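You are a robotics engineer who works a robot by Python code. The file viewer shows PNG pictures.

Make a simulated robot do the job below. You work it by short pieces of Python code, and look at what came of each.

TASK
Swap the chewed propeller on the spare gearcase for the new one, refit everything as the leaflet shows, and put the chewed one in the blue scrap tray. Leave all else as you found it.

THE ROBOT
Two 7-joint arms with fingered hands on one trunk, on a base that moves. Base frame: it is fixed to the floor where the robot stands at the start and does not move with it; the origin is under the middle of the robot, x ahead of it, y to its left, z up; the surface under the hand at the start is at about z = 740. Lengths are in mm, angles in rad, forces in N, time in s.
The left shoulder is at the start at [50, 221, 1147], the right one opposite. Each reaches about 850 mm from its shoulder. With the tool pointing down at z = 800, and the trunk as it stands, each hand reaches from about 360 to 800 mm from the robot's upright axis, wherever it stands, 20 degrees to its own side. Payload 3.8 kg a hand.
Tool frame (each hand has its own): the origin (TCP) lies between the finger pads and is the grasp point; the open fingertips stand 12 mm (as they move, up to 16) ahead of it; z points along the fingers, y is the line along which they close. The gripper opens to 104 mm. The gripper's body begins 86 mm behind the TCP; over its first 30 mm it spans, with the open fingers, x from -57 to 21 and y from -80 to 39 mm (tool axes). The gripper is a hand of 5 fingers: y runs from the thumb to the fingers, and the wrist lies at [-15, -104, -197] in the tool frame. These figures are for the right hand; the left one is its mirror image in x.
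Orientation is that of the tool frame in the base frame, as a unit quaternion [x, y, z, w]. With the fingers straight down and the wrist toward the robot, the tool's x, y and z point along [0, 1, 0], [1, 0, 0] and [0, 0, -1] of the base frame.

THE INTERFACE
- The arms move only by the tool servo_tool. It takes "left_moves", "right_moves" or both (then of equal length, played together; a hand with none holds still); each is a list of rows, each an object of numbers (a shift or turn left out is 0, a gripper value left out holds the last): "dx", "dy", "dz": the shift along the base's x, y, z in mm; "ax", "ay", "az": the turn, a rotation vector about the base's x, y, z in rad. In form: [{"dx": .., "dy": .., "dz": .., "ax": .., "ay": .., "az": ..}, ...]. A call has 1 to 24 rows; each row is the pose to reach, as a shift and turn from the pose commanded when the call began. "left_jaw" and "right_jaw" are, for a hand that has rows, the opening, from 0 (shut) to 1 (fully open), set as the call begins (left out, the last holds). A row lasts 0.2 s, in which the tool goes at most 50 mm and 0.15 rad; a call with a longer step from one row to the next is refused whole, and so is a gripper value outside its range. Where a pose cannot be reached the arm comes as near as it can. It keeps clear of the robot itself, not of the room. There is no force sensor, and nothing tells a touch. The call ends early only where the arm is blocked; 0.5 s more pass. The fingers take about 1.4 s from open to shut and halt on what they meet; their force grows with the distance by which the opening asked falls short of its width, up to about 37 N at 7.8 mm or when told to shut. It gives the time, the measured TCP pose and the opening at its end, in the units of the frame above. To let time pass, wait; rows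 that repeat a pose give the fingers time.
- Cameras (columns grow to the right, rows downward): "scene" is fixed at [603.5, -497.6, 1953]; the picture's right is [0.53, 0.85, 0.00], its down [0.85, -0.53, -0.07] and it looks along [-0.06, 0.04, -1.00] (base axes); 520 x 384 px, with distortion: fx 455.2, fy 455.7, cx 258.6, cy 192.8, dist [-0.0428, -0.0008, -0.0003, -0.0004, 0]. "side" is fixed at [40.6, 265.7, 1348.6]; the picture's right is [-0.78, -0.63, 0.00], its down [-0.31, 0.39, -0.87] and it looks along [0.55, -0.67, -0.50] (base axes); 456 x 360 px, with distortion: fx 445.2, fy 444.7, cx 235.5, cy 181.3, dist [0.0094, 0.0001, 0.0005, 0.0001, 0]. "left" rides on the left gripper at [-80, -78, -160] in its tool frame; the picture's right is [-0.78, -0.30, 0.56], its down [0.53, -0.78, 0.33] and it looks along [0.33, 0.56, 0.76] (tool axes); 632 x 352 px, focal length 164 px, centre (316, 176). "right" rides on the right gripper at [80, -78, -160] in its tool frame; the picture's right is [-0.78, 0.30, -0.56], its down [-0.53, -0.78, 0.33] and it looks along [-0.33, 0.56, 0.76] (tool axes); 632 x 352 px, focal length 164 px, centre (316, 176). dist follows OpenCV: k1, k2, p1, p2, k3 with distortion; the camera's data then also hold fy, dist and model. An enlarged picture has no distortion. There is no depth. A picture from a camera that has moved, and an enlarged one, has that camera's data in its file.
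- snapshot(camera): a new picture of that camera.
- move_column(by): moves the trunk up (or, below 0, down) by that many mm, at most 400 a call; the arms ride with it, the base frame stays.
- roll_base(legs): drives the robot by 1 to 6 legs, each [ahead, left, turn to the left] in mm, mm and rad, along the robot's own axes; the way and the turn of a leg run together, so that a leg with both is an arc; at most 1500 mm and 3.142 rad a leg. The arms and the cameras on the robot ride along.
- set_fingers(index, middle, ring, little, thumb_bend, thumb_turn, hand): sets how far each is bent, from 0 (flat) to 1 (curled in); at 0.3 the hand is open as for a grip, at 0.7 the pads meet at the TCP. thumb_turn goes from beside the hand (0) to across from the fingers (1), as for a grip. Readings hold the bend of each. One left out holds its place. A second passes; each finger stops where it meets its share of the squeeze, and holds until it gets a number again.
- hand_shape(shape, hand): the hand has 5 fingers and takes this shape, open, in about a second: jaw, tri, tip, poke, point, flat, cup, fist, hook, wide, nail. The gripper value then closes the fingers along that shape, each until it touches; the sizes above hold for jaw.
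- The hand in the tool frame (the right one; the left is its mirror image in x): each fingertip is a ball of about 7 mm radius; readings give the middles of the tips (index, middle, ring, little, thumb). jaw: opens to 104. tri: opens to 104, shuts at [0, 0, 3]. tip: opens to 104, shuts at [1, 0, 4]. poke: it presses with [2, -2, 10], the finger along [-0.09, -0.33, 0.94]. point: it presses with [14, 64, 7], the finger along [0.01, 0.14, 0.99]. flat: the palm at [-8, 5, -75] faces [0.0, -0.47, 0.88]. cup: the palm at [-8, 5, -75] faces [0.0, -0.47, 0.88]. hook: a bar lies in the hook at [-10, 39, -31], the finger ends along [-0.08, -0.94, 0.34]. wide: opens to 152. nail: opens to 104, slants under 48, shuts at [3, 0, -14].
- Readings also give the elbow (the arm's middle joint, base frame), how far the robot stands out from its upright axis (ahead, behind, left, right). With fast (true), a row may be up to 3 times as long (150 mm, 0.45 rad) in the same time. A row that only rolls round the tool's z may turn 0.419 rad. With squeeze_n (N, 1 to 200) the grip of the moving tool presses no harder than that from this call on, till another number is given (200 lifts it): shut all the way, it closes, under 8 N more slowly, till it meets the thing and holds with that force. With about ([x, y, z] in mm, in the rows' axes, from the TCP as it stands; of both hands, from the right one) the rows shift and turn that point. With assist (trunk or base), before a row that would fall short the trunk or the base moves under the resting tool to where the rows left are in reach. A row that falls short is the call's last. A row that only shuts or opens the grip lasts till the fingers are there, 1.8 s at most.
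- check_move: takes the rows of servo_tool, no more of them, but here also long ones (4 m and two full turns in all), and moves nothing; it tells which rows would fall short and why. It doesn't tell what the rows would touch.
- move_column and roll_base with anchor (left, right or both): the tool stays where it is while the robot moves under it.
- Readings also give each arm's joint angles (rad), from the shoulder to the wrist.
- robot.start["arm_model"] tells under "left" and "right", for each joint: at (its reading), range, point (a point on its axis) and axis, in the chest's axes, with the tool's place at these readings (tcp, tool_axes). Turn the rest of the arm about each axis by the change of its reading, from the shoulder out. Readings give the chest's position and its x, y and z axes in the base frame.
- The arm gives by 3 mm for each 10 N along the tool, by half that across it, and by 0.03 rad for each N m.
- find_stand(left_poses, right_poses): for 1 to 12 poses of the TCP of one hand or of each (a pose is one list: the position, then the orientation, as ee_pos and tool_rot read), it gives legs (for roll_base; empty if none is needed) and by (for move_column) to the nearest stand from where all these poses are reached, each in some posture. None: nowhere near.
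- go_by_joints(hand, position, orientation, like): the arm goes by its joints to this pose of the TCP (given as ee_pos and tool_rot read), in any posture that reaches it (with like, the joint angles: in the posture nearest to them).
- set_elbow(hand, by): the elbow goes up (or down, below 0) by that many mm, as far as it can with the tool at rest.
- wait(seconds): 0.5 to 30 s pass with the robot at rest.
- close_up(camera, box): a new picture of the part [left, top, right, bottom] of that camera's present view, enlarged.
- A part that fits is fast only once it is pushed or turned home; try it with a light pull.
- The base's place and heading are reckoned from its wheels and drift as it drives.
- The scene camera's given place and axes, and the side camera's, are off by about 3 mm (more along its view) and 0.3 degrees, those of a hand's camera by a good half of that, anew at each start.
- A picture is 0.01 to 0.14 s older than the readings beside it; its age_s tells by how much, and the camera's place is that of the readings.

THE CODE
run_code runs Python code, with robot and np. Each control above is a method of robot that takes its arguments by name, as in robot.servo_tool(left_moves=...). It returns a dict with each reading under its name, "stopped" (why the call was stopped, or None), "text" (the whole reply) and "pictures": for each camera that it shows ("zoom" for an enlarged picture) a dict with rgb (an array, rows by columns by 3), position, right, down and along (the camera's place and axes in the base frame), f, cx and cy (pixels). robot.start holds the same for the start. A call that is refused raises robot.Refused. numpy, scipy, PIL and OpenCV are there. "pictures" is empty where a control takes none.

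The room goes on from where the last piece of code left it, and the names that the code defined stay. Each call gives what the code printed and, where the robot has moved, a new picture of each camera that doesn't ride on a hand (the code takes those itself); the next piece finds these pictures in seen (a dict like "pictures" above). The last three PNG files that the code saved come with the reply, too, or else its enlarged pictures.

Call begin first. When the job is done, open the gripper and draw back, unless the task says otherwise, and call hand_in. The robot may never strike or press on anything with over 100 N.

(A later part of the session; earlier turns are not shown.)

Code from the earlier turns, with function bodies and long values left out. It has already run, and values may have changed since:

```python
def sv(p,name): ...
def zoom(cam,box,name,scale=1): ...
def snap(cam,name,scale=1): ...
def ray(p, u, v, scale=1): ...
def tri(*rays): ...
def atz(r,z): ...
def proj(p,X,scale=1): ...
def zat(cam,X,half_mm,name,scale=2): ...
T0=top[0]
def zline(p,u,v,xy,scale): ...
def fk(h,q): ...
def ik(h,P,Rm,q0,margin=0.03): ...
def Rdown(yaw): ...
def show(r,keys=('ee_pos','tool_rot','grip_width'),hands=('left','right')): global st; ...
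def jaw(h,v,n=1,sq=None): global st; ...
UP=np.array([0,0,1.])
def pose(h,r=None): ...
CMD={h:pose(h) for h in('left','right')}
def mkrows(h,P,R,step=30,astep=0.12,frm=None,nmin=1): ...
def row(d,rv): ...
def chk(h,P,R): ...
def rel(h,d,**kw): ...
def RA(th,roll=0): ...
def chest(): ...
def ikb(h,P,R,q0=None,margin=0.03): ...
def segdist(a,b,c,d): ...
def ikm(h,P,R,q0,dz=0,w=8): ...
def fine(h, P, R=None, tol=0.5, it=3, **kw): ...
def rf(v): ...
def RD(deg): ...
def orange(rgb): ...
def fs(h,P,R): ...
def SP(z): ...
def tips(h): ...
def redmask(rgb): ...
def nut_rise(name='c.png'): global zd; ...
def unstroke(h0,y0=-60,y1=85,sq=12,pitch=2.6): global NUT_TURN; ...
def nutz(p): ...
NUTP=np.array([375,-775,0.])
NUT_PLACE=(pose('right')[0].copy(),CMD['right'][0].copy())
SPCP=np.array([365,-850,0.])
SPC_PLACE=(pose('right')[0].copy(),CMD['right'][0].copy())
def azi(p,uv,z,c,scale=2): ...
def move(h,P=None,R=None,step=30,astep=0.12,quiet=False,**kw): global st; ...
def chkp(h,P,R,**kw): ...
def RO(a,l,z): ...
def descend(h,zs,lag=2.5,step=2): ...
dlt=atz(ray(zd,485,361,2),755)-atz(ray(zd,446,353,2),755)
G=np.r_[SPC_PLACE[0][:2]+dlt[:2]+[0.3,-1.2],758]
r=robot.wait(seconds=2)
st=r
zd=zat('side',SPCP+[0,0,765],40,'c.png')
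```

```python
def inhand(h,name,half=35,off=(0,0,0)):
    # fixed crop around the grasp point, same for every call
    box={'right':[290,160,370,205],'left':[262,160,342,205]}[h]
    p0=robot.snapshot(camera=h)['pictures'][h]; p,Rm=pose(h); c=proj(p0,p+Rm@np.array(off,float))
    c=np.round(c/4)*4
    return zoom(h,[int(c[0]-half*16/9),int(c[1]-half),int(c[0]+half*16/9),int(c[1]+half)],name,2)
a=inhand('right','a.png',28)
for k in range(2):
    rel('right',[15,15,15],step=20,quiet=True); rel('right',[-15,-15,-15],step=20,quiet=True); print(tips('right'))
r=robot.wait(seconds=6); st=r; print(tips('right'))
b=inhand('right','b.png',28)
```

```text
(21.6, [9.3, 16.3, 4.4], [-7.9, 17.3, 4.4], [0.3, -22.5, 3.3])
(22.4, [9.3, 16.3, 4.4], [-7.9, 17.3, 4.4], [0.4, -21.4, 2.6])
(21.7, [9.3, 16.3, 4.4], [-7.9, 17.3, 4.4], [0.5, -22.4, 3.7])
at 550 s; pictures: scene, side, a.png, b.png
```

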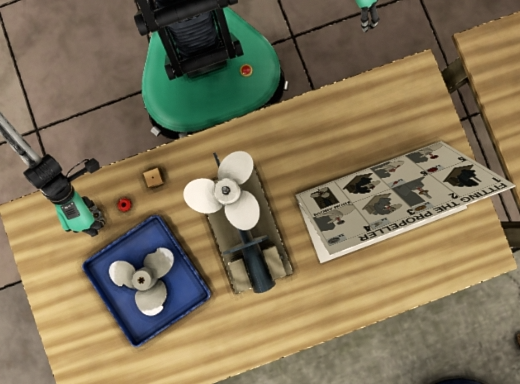

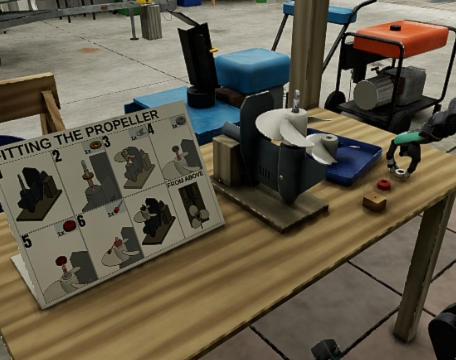

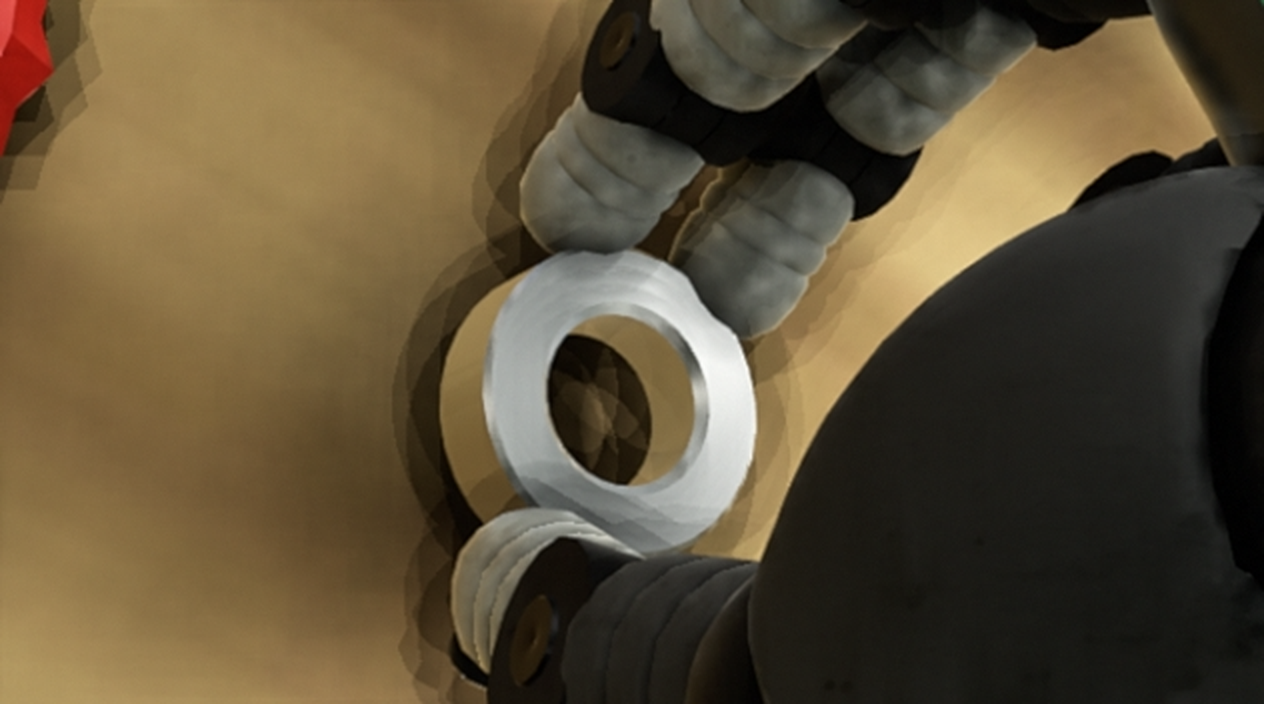

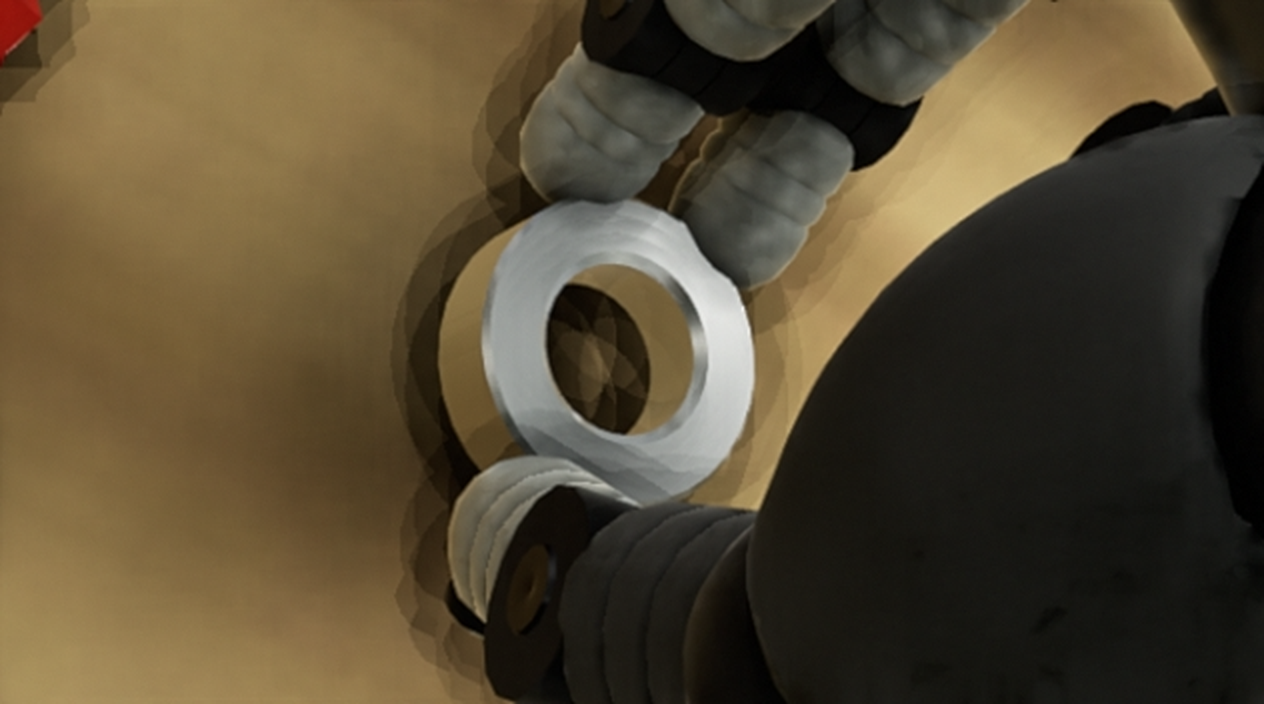

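```python
rel('right',[0,0,70],step=25,quiet=True)
move('right',np.array([480,-800,900.]),RD(0),step=30); 
move('right',np.array([500,-720,1080.]),RD(0),step=35); print(tips('right'))
XS=np.array([512.6,-523.6])
move('right',np.r_[XS,1080],RD(0),step=30); print(tips('right'))
move('right',np.r_[XS,1063],RD(0),step=6); print(tips('right'))
zd=zoom('side',[274,72,320,112],'a.png',2)
zr=zat('right',pose('right')[0]-[0,0,10],40,'b.png')
print(proj(zd,T0,2),proj(zd,T0+[0,0,15],2))
```

```text
right t=554.8 pos [ 478.9 -798.1  902.7] err [-1.1  1.9  2.7] roterr [-0.18 -0.14  0.18] w 21.4
right t=556.8 pos [ 499.4 -719.1 1083.4] err [-0.6  0.9  3.4] roterr [-0.18 -0.14  0.18] w 20.7
(20.7, [9.3, 16.3, 4.4], [-7.8, 16.6, 4.5], [-0.1, -21.4, 2.7])
right t=558.7 pos [ 508.9 -520.2 1081.8] err [-3.7  3.4  1.8] roterr [-0.27 -0.22  0.11] w 20.0
(20.0, [9.3, 16.3, 4.4], [-8.8, 17.4, 3.1], [0.9, -22.6, 4.3])
right t=559.8 pos [ 510.8 -522.2 1063.5] err [-1.8  1.4  0.5] roterr [-0.18 -0.14  0.18] w 20.0
(20.0, [9.3, 16.3, 4.4], [-8.8, 17.4, 3.1], [0.9, -22.6, 4.3])
[459.67 333.61] [468.63 207.95]
at 561 s; pictures: scene, side, a.png, b.png
```

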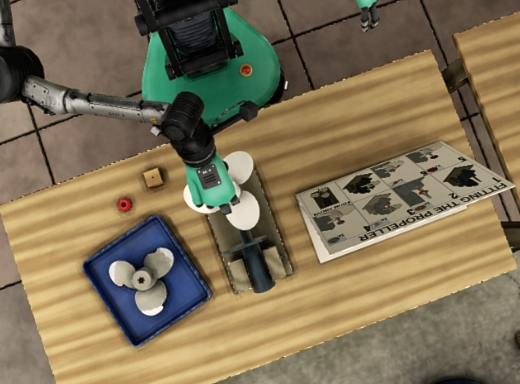

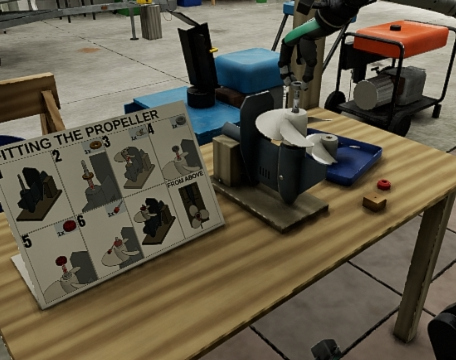

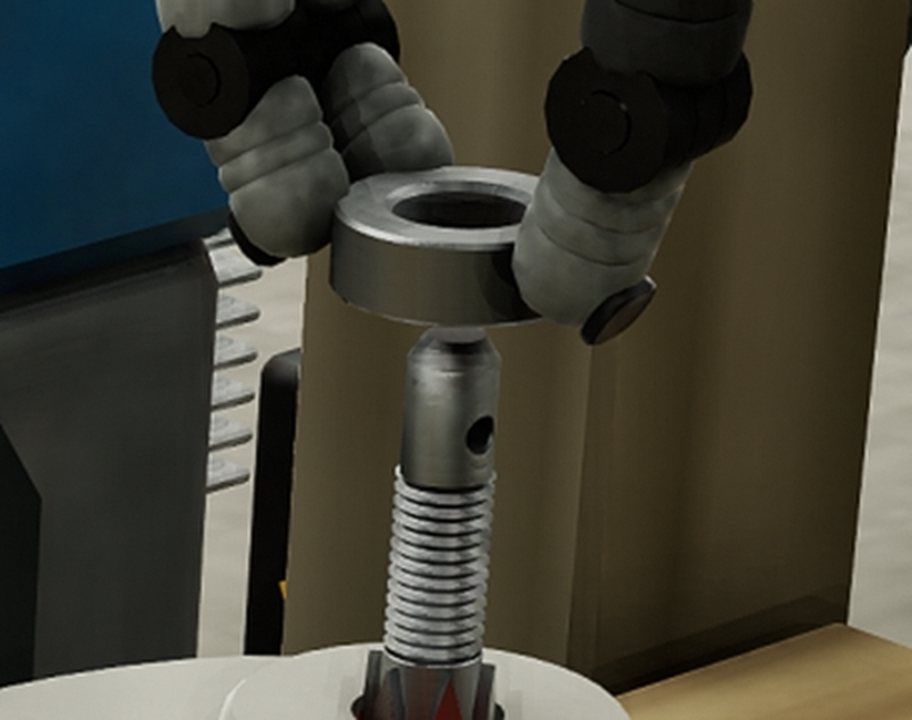

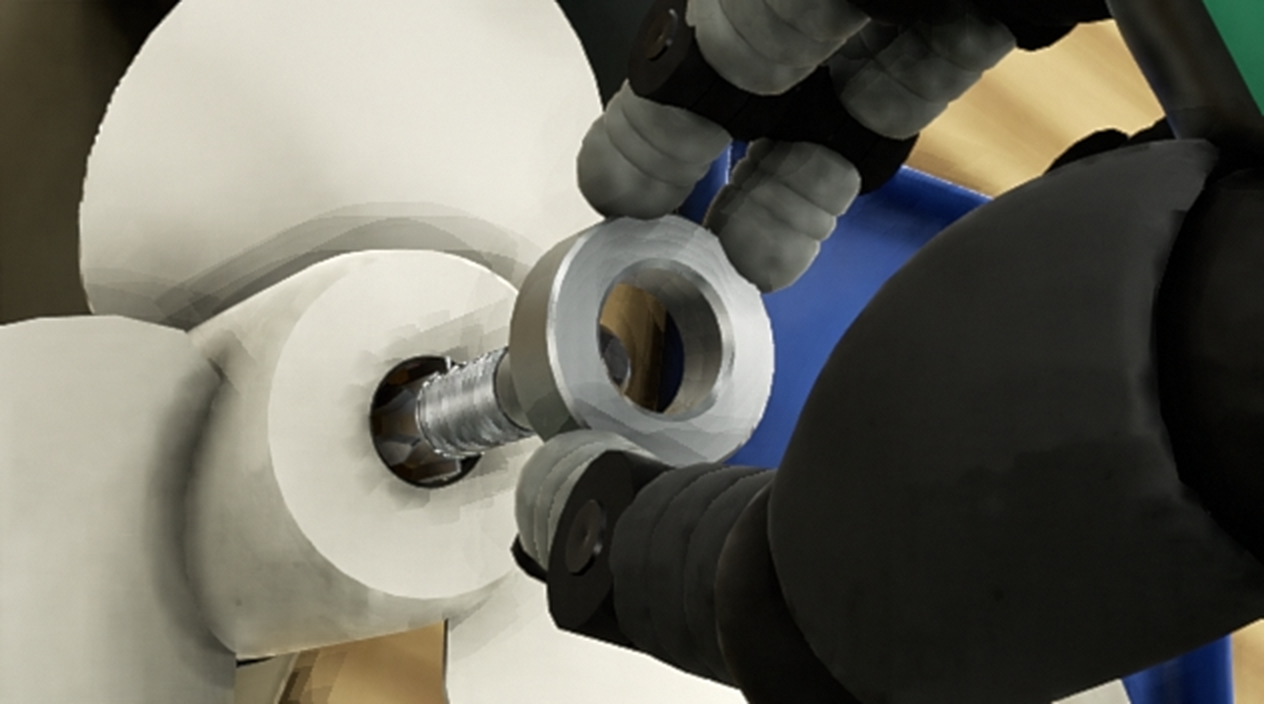

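```python
ok=descend('right',[1055,1045,1032,1022],lag=3.5,step=3)
zr=zat('right',pose('right')[0],40,'a.png')
if ok: ok=descend('right',[1018,1014,1010.5],lag=3.5,step=2)
zd=zoom('side',[274,87,320,127],'c.png',2)
zr=zat('right',pose('right')[0],40,'b.png')
```

```text
1055 [ 512.5 -521.7 1058. ] lag 3.0 (21.8, [9.3, 16.3, 4.4], [-8.8, 17.4, 3.1], [0.3, -21.8, 3.2])
1045 [ 511.7 -522.6 1046.6] lag 1.6 (21.8, [9.3, 16.3, 4.4], [-8.8, 17.4, 3.1], [0.3, -21.8, 3.2])
1032 [ 512.2 -522.7 1033.8] lag 1.8 (21.8, [9.3, 16.3, 4.4], [-8.8, 17.4, 3.1], [0.3, -21.8, 3.2])
1022 [ 511.7 -522.5 1022.9] lag 0.9 (21.8, [9.3, 16.3, 4.4], [-8.8, 17.4, 3.1], [0.3, -21.8, 3.2])
1018 [ 511.7 -521.6 1019.5] lag 1.5 (21.8, [9.3, 16.3, 4.4], [-8.8, 17.4, 3.1], [0.3, -21.8, 3.2])
1014 [ 511.9 -521.5 1015.4] lag 1.4 (21.8, [9.3, 16.3, 4.4], [-8.8, 17.4, 3.1], [0.3, -21.8, 3.2])
1010.5 [ 512.3 -520.6 1012.4] lag 1.9 (21.8, [9.3, 16.3, 4.4], [-8.8, 17.4, 3.1], [0.3, -21.8, 3.2])
at 571 s; pictures: scene, side, a.png, c.png, b.png
```

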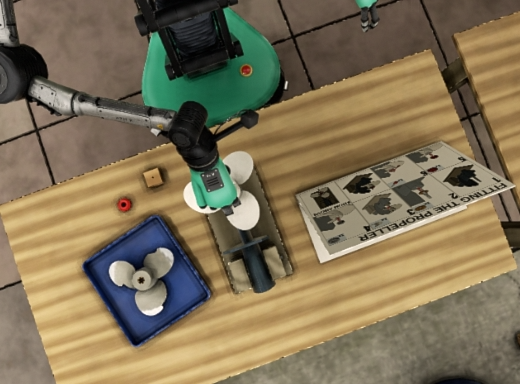

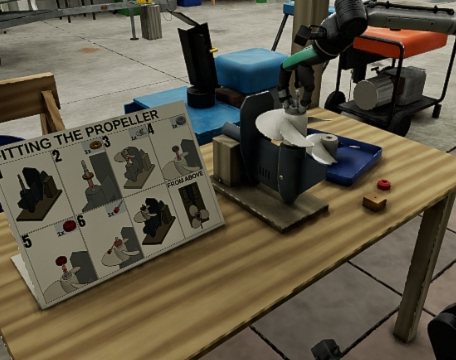

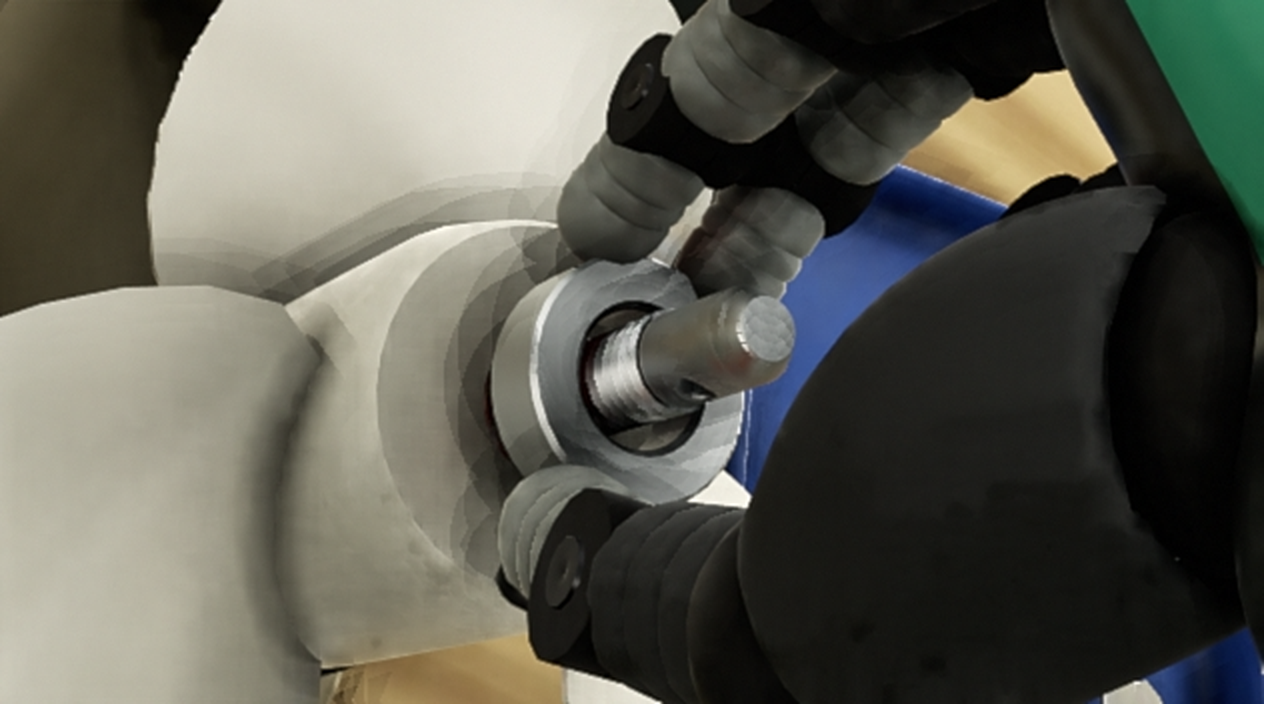

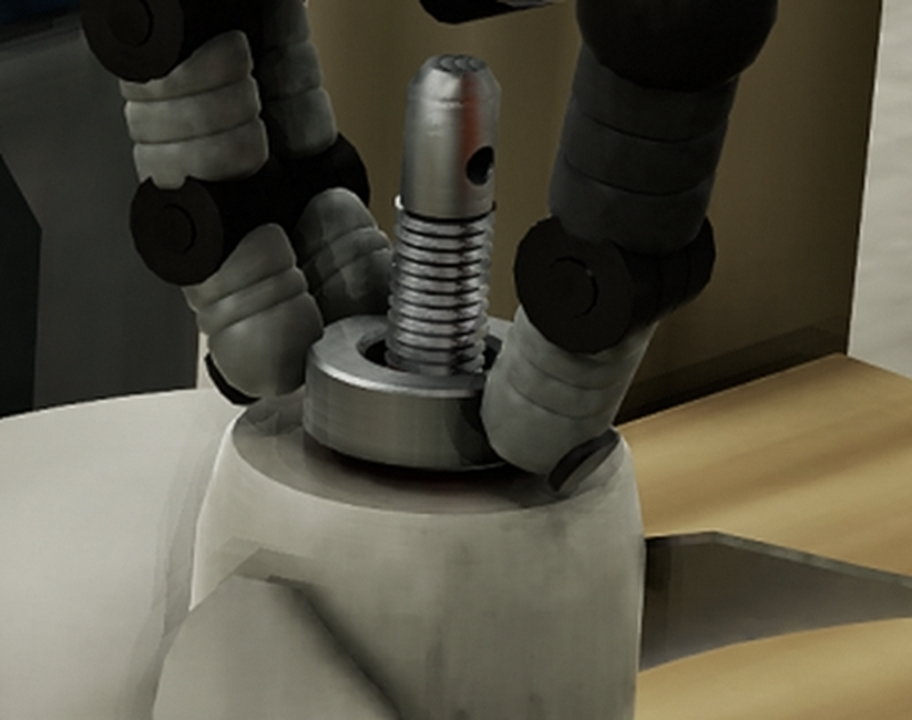

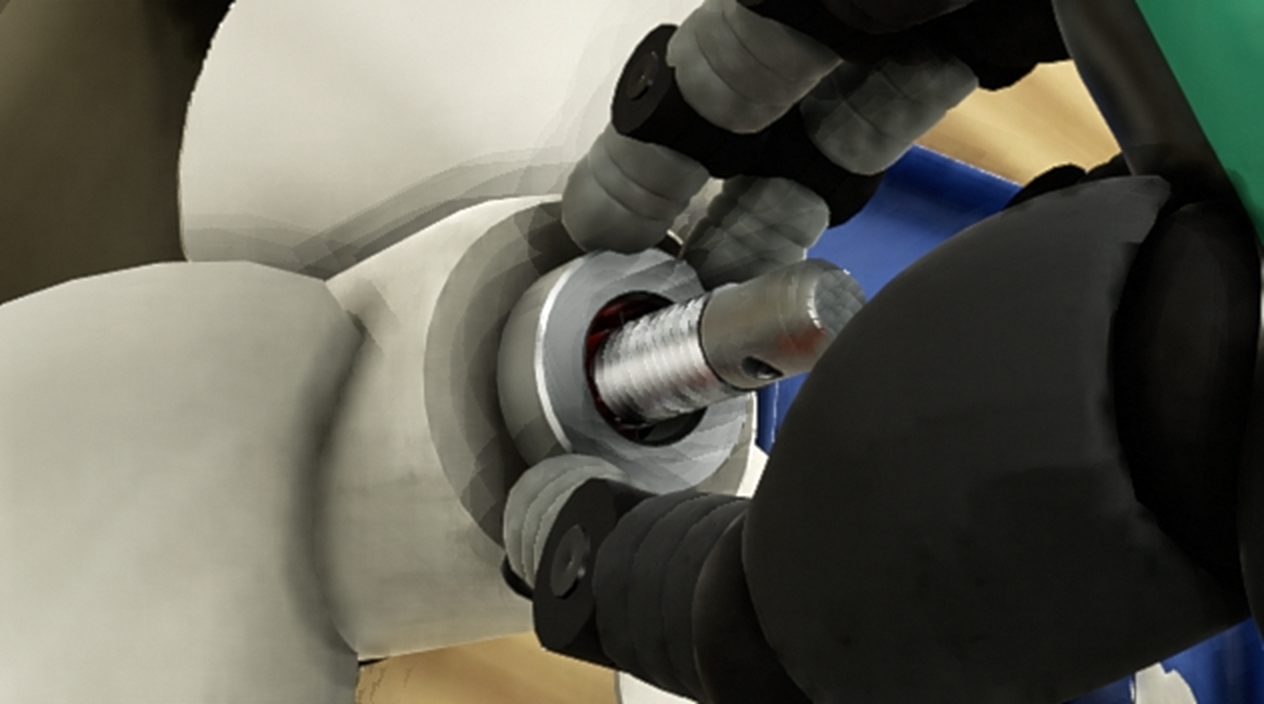

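```python
rel('right',[0,-1,-1.5])
jaw('right',0.48)
move('right',np.r_[XS,1090],RD(0),step=12)
zd=zoom('side',[274,87,320,127],'c.png',2)
move('right',np.r_[NUT_PLACE[1][:2],1090],RD(0),step=45)
move('right',np.r_[NUT_PLACE[1][:2],800],RD(0),step=40)
move('right',np.r_[NUT_PLACE[1][:2]+[-0.5,-0.5],758],RD(0),step=8)
descend('right',[752],step=2)
print(NUT_PLACE)
zd=zat('side',NUTP+[0,0,760],40,'a.png')
zr=zat('right',pose('right')[0],45,'b.png')
```

```text
right t=573.8 pos [ 511.3 -523.8 1011.9] err [-1.3  0.8  2.9] roterr [-0.18 -0.14  0.18] w 21.8
right t=577.7 pos [ 511.  -521.4 1091.5] err [-1.6  2.2  1.5] roterr [-0.18 -0.14  0.18] w 50.0
right t=580.3 pos [ 375.9 -781.1 1093.8] err [-2.1 -0.6  3.8] roterr [-0.18 -0.14  0.18] w 50.0
right t=582.4 pos [ 377.9 -778.8  800.8] err [-0.1  1.7  0.8] roterr [-0.09 -0.07  0.18] w 50.0
right t=584.1 pos [ 376.3 -779.3  758.7] err [-1.2  1.7  0.7] roterr [-0.18 -0.14  0.18] w 50.0
752 [ 377.8 -778.6  752.3] lag 0.3 (50.0, [8.5, 32.3, 3.8], [-9.2, 32.2, 4.1], [-0.2, -32.9, 3.9])
(array([ 377.9, -780. ,  753.7]), array([ 378. , -780.5,  753.5]))
at 586 s; pictures: scene, side, c.png, a.png, b.png
```

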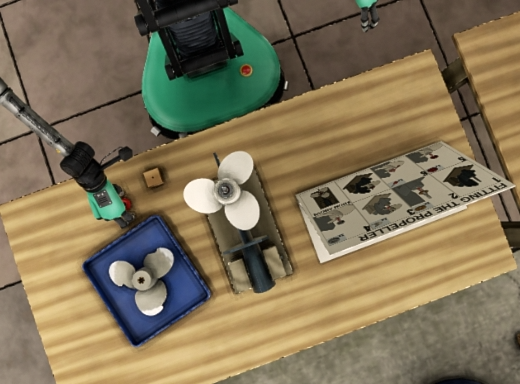

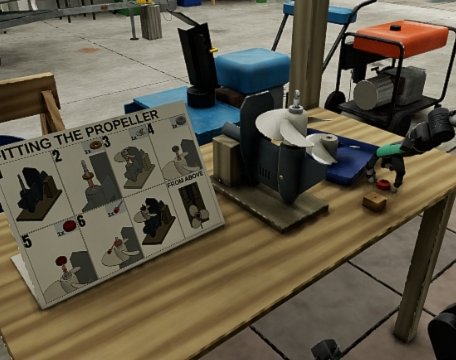

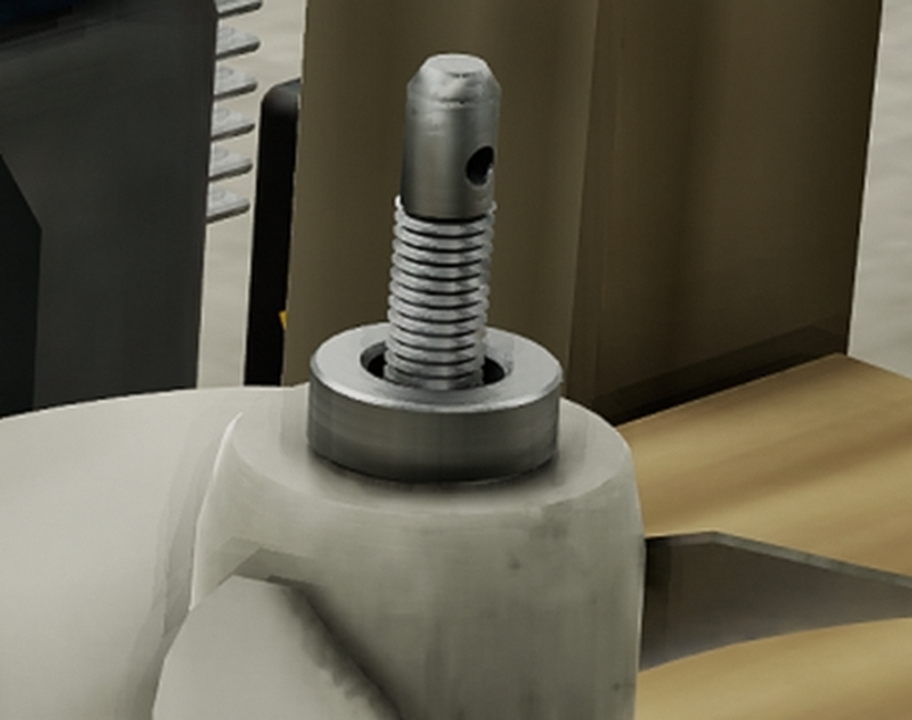

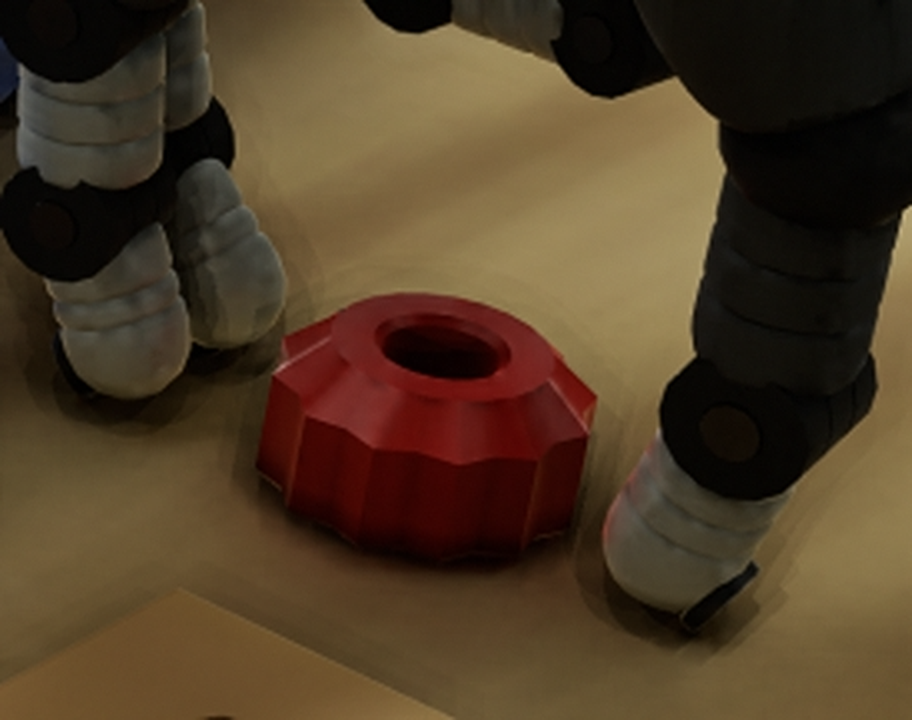

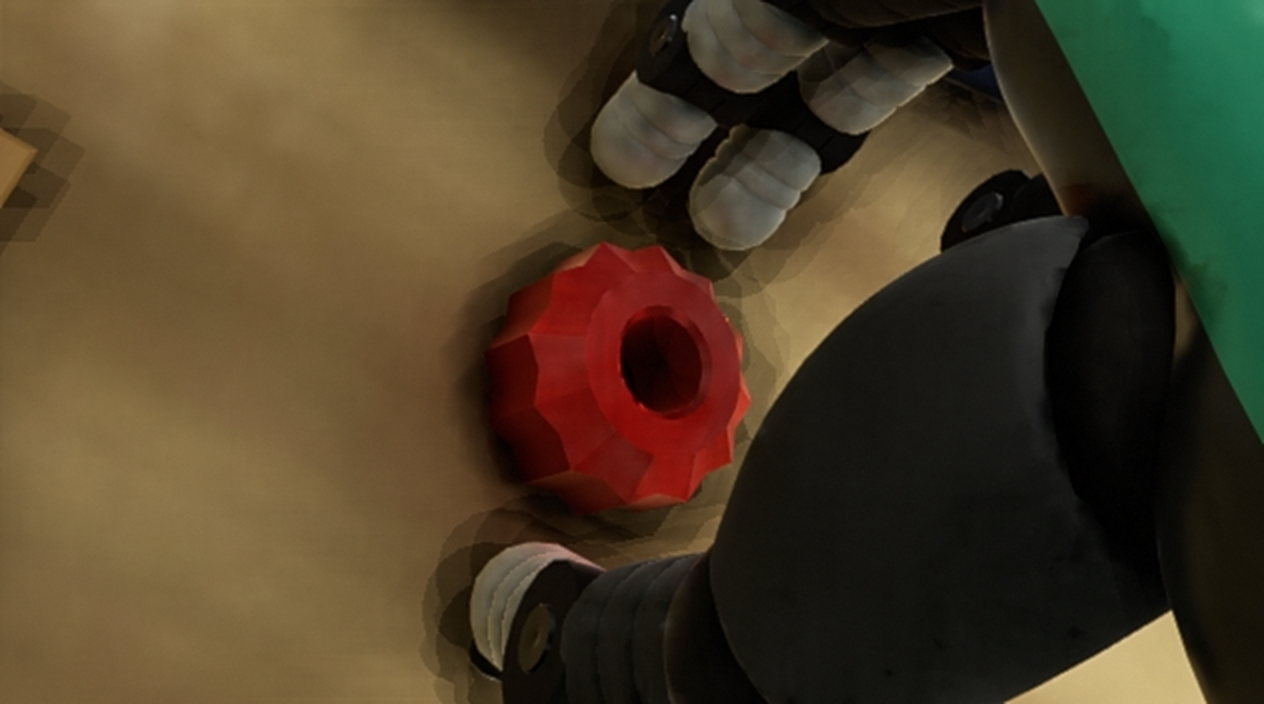

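```python
rel('right',[0,-1,0.3])
jaw('right',0.0,sq=7); print(tips('right'),st['right_ee_pos'])
rel('right',12*UP,step=3); print(tips('right'))
r=robot.wait(seconds=3); st=r; print(tips('right'))
zd=zat('side',NUTP+[0,0,770],40,'a.png')
zr=zat('right',pose('right')[0],45,'b.png')
```

```text
right t=588.5 pos [ 376.4 -780.1  752.6] err [-1.1  1.9  0.3] roterr [-0.18 -0.14  0.18] w 50.0
(26.1, [8.7, 18.2, 3.5], [-8.7, 18.8, 4.3], [-0.3, -23.1, 4.1]) [376.4, -780.2, 752.5]
right t=591.6 pos [ 377.  -781.3  766.3] err [-0.5  0.7  2. ] roterr [-0.18 -0.14  0.18] w 24.9
(24.9, [8.7, 18.2, 3.5], [-8.7, 18.8, 4.3], [-0.3, -23.1, 4.1])
(25.8, [8.7, 18.2, 3.5], [-8.7, 18.8, 4.3], [-0.3, -23.1, 4.1])
at 596 s; pictures: scene, side, a.png, b.png
```

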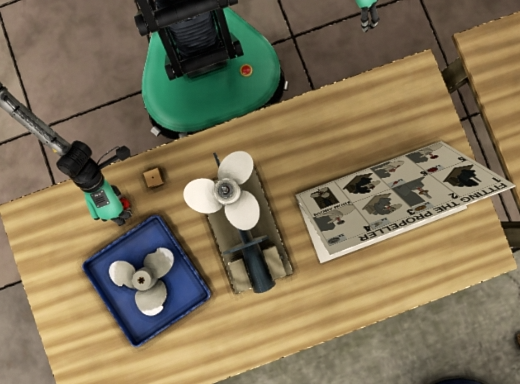

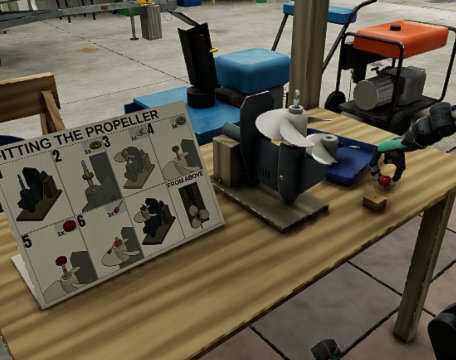

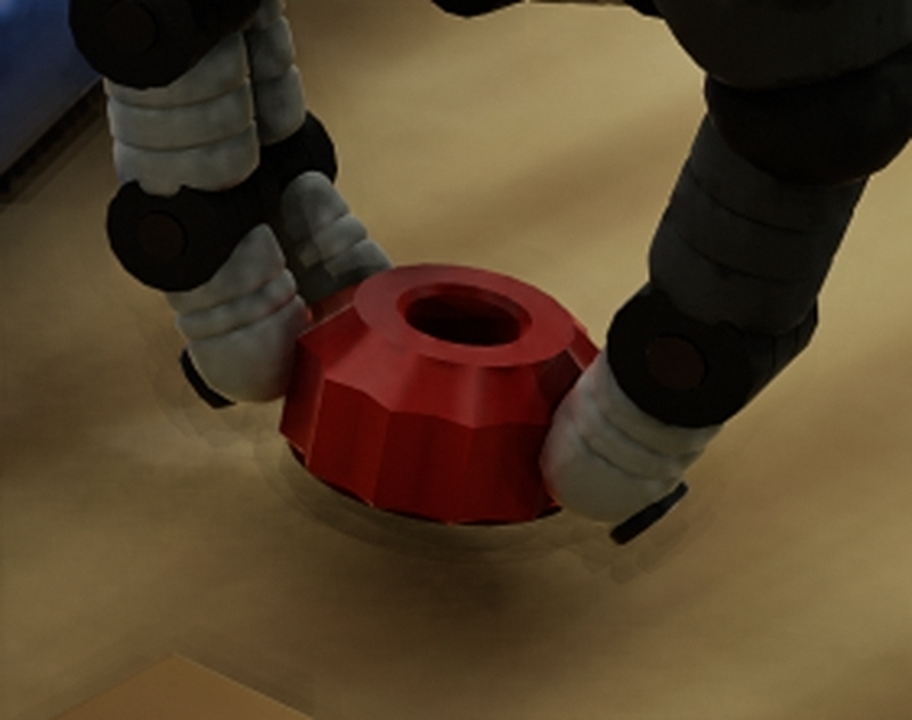

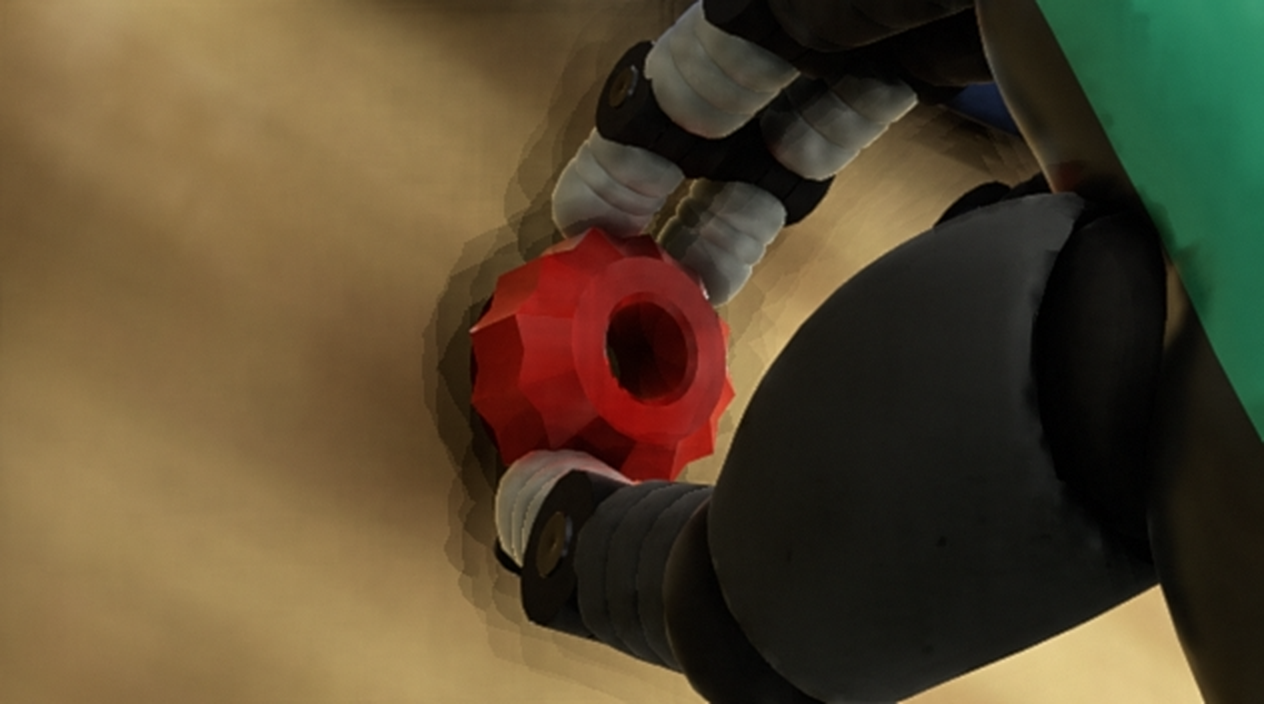

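```python
rel('right',[0,0,70],step=25,quiet=True)
move('right',np.array([470,-770,900.]),RD(0),step=30); 
move('right',np.array([500,-720,1085.]),RD(0),step=35); print(tips('right'))
XS=np.array([513.0,-524.0])
move('right',np.r_[XS,1085],RD(0),step=30); print(tips('right'))
move('right',np.r_[XS,1062],RD(0),step=6); print(tips('right'))
zd=zoom('side',[274,72,320,112],'a.png',2)
zr=zat('right',pose('right')[0]-[0,0,10],40,'b.png')
```

```text
right t=600.1 pos [ 470.4 -768.9  901.1] err [0.4 1.1 1.1] roterr [-0.18 -0.14  0.18] w 25.8
right t=601.9 pos [ 499.9 -715.6 1086.3] err [-0.1  4.4  1.3] roterr [-0.27 -0.22  0.18] w 25.8
(25.8, [8.6, 17.8, 2.5], [-8.7, 18.8, 4.3], [-0.3, -23.1, 4.1])
right t=604.0 pos [ 513.6 -523.6 1086.3] err [0.6 0.4 1.3] roterr [-0.18 -0.14  0.18] w 25.8
(25.8, [8.6, 17.8, 2.5], [-8.7, 18.8, 4.3], [-0.3, -23.1, 4.1])
right t=605.2 pos [ 510.9 -523.  1063. ] err [-2.1  1.   1. ] roterr [-0.18 -0.14  0.18] w 26.2
(26.2, [8.0, 17.9, 4.2], [-8.7, 18.8, 4.3], [-0.3, -23.1, 4.1])
at 606 s; pictures: scene, side, a.png, b.png
```

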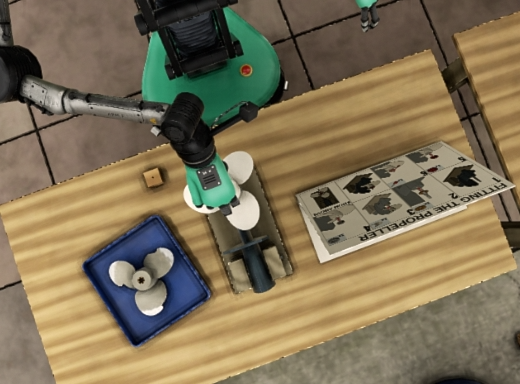

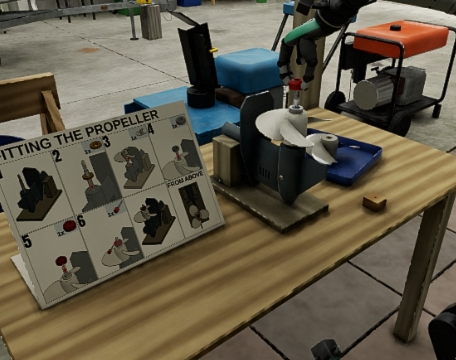

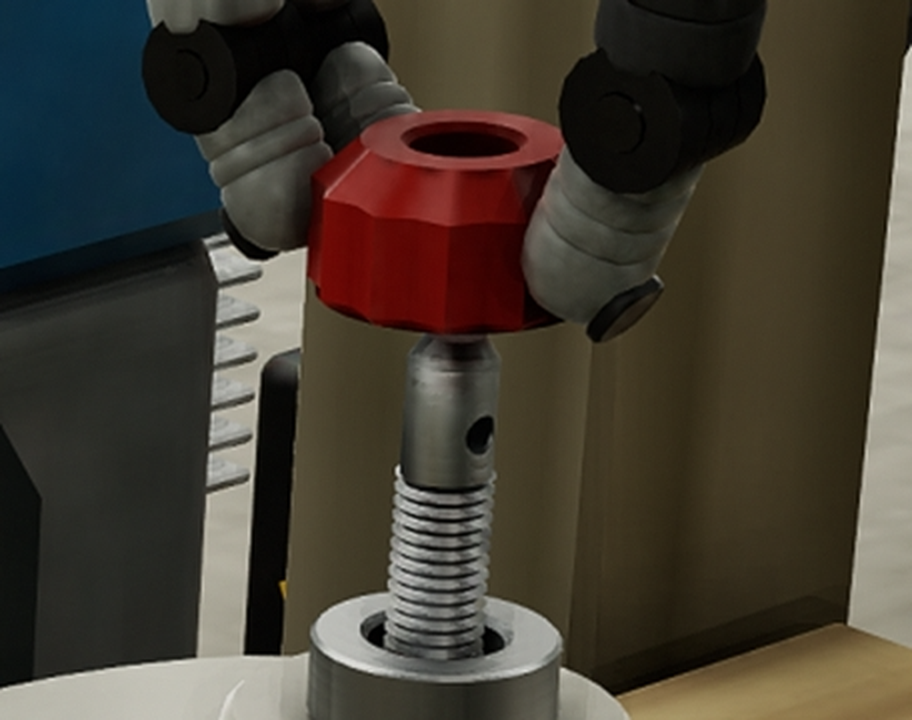

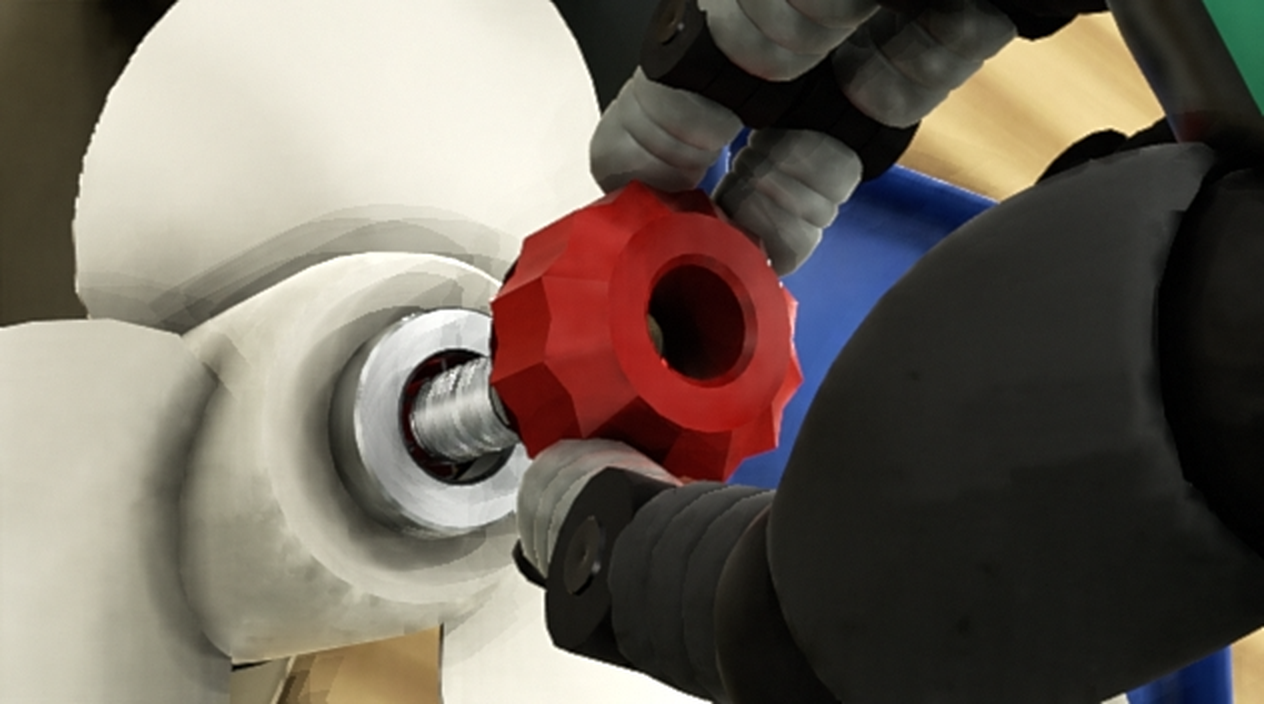

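```python
rel('right',[-0.5,-0.3,0],quiet=True)
ok=descend('right',[1056,1050,1042,1034,1029,1026],lag=3.6,step=2)
print(nut_rise('a.png'))
zr=zat('right',pose('right')[0],40,'b.png')
```

```text
1056 [ 511.5 -522.1 1056.5] lag 0.5 (25.2, [8.8, 17.7, 3.8], [-8.7, 18.8, 4.3], [-0.3, -23.1, 4.1])
1050 [ 511.9 -523.1 1053. ] lag 3.0 (25.2, [8.8, 17.7, 3.8], [-8.7, 18.8, 4.3], [-0.3, -23.1, 4.1])
1042 [ 511.4 -522.5 1042.5] lag 0.5 (25.2, [8.8, 17.7, 3.8], [-8.7, 18.8, 4.3], [-0.3, -23.1, 4.1])
1034 [ 511.  -523.1 1036. ] lag 2.0 (25.2, [8.8, 17.7, 3.8], [-8.7, 18.8, 4.3], [-0.9, -22.9, 2.3])
1029 [ 511.8 -523.5 1030.9] lag 1.9 (25.2, [8.8, 17.7, 3.8], [-8.7, 18.8, 4.3], [-0.9, -22.9, 2.3])
1026 [ 512.1 -523.  1028. ] lag 2.0 (25.2, [8.8, 17.7, 3.8], [-8.7, 18.8, 4.3], [-0.9, -22.9, 2.3])
7.186613430468604
at 615 s; pictures: scene, side, a.png, b.png
```

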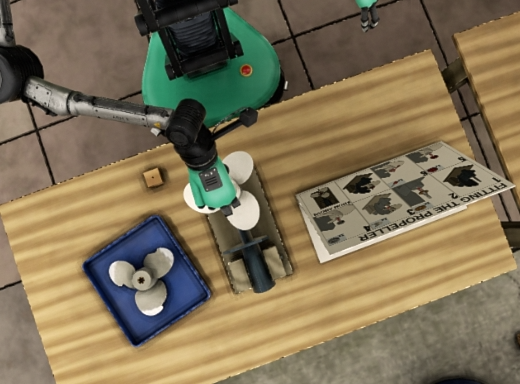

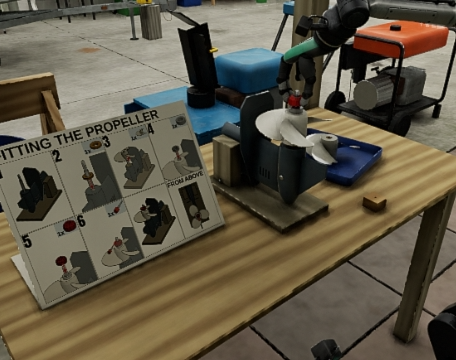

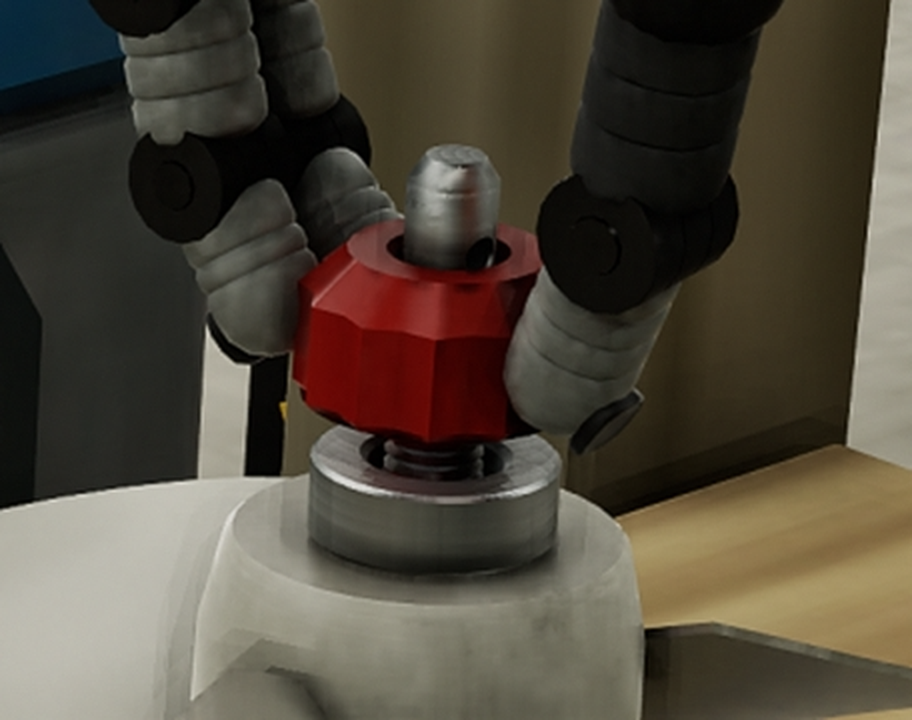

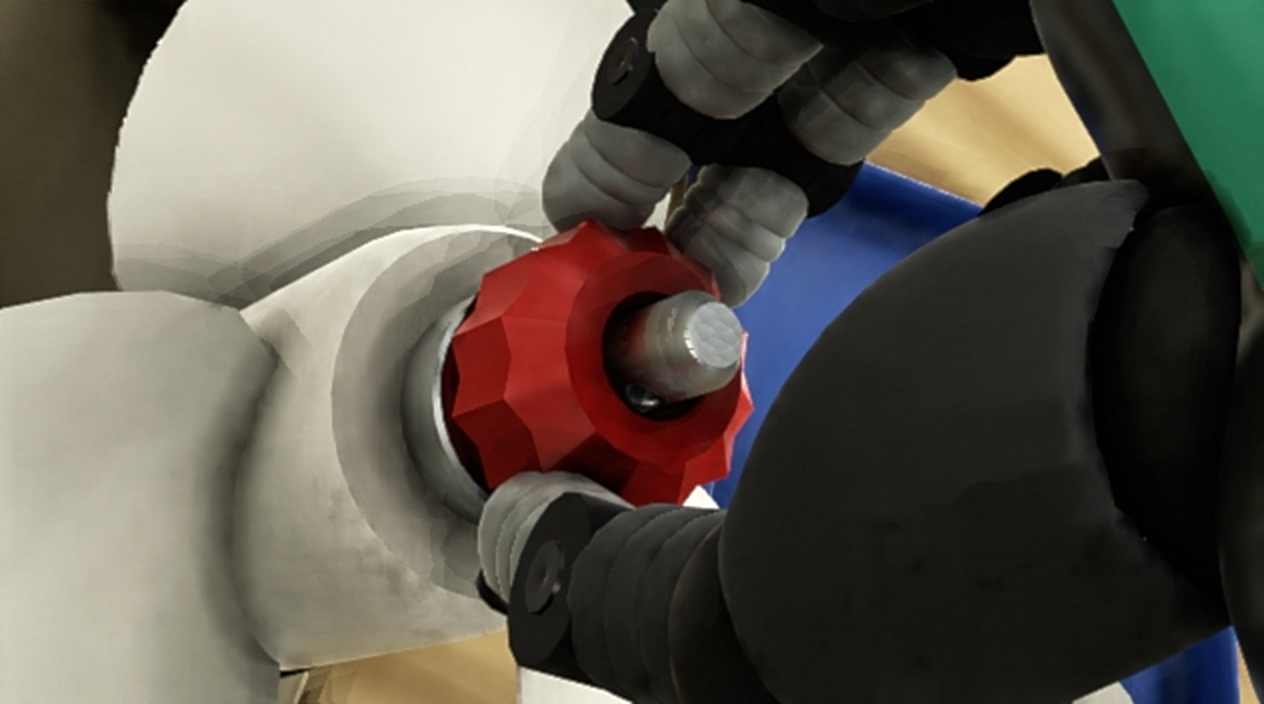

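```python
XN=np.array([511.8,-524.6])
move('right',np.r_[512.3,-524.4,1025],RD(-60),astep=0.1,squeeze_n=10); print(tips('right'))
jaw('right',0.48)
move('right',np.r_[XN,1026],RD(0),astep=0.15,quiet=True)
h=nut_rise(); print(h); ON=60
def instroke(h0,y0=85,y1=-60,sq=12,pitch=1.75,press=1.0):
    global ON
    z0=1018.8+h0
    if not move('right',np.r_[XN,z0],RD(y0),astep=0.15,quiet=True): return
    jaw('right',0.0,sq=sq); a=tips('right')
    if not move('right',np.r_[XN,z0-press-pitch*(y0-y1)/360],RD(y1),astep=0.14,quiet=True): return
    b=tips('right'); pe=pose('right')[0]-CMD['right'][0]
    ON+=y0-y1
    jaw('right',0.48)
    move('right',np.r_[XN,z0],RD(0),astep=0.15,quiet=True)
    h=nut_rise(); print(ON,'rise %.2f'%h,a,b,pe); return h
for i in range(3):
    h=instroke(h)
    if h is None: break
```

```text
right t=620.0 pos [ 510.6 -523.9 1027. ] err [-1.7  0.5  2. ] roterr [-0.43 -0.18  0.26] w 24.7
(24.7, [8.8, 17.7, 3.8], [-8.1, 18.9, 3.2], [0.0, -20.4, 2.9])
6.938799174245549
205 rise 5.95 (26.6, [7.9, 17.9, 4.3], [-9.3, 18.0, 4.3], [-0.2, -22.2, 4.0]) (24.0, [9.1, 17.2, 4.6], [-9.6, 18.5, 3.2], [0.7, -22.0, 3.4]) [-0.3   0.4   2.67]
350 rise 5.20 (27.7, [9.2, 18.2, 4.1], [-8.5, 17.0, 4.0], [0.0, -25.0, 2.9]) (26.0, [9.2, 18.2, 4.1], [-9.2, 17.4, 3.7], [-1.2, -23.4, 1.9]) [ 0.3  -1.2   2.56]
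495 rise 4.71 (28.0, [9.2, 17.4, 4.4], [-9.3, 18.0, 4.0], [-0.7, -23.8, 1.9]) (25.3, [9.1, 17.8, 4.0], [-9.3, 18.0, 4.0], [0.6, -23.2, 3.2]) [-0.4 -0.4  2.3]
at 663 s; pictures: scene, side, c.png
```

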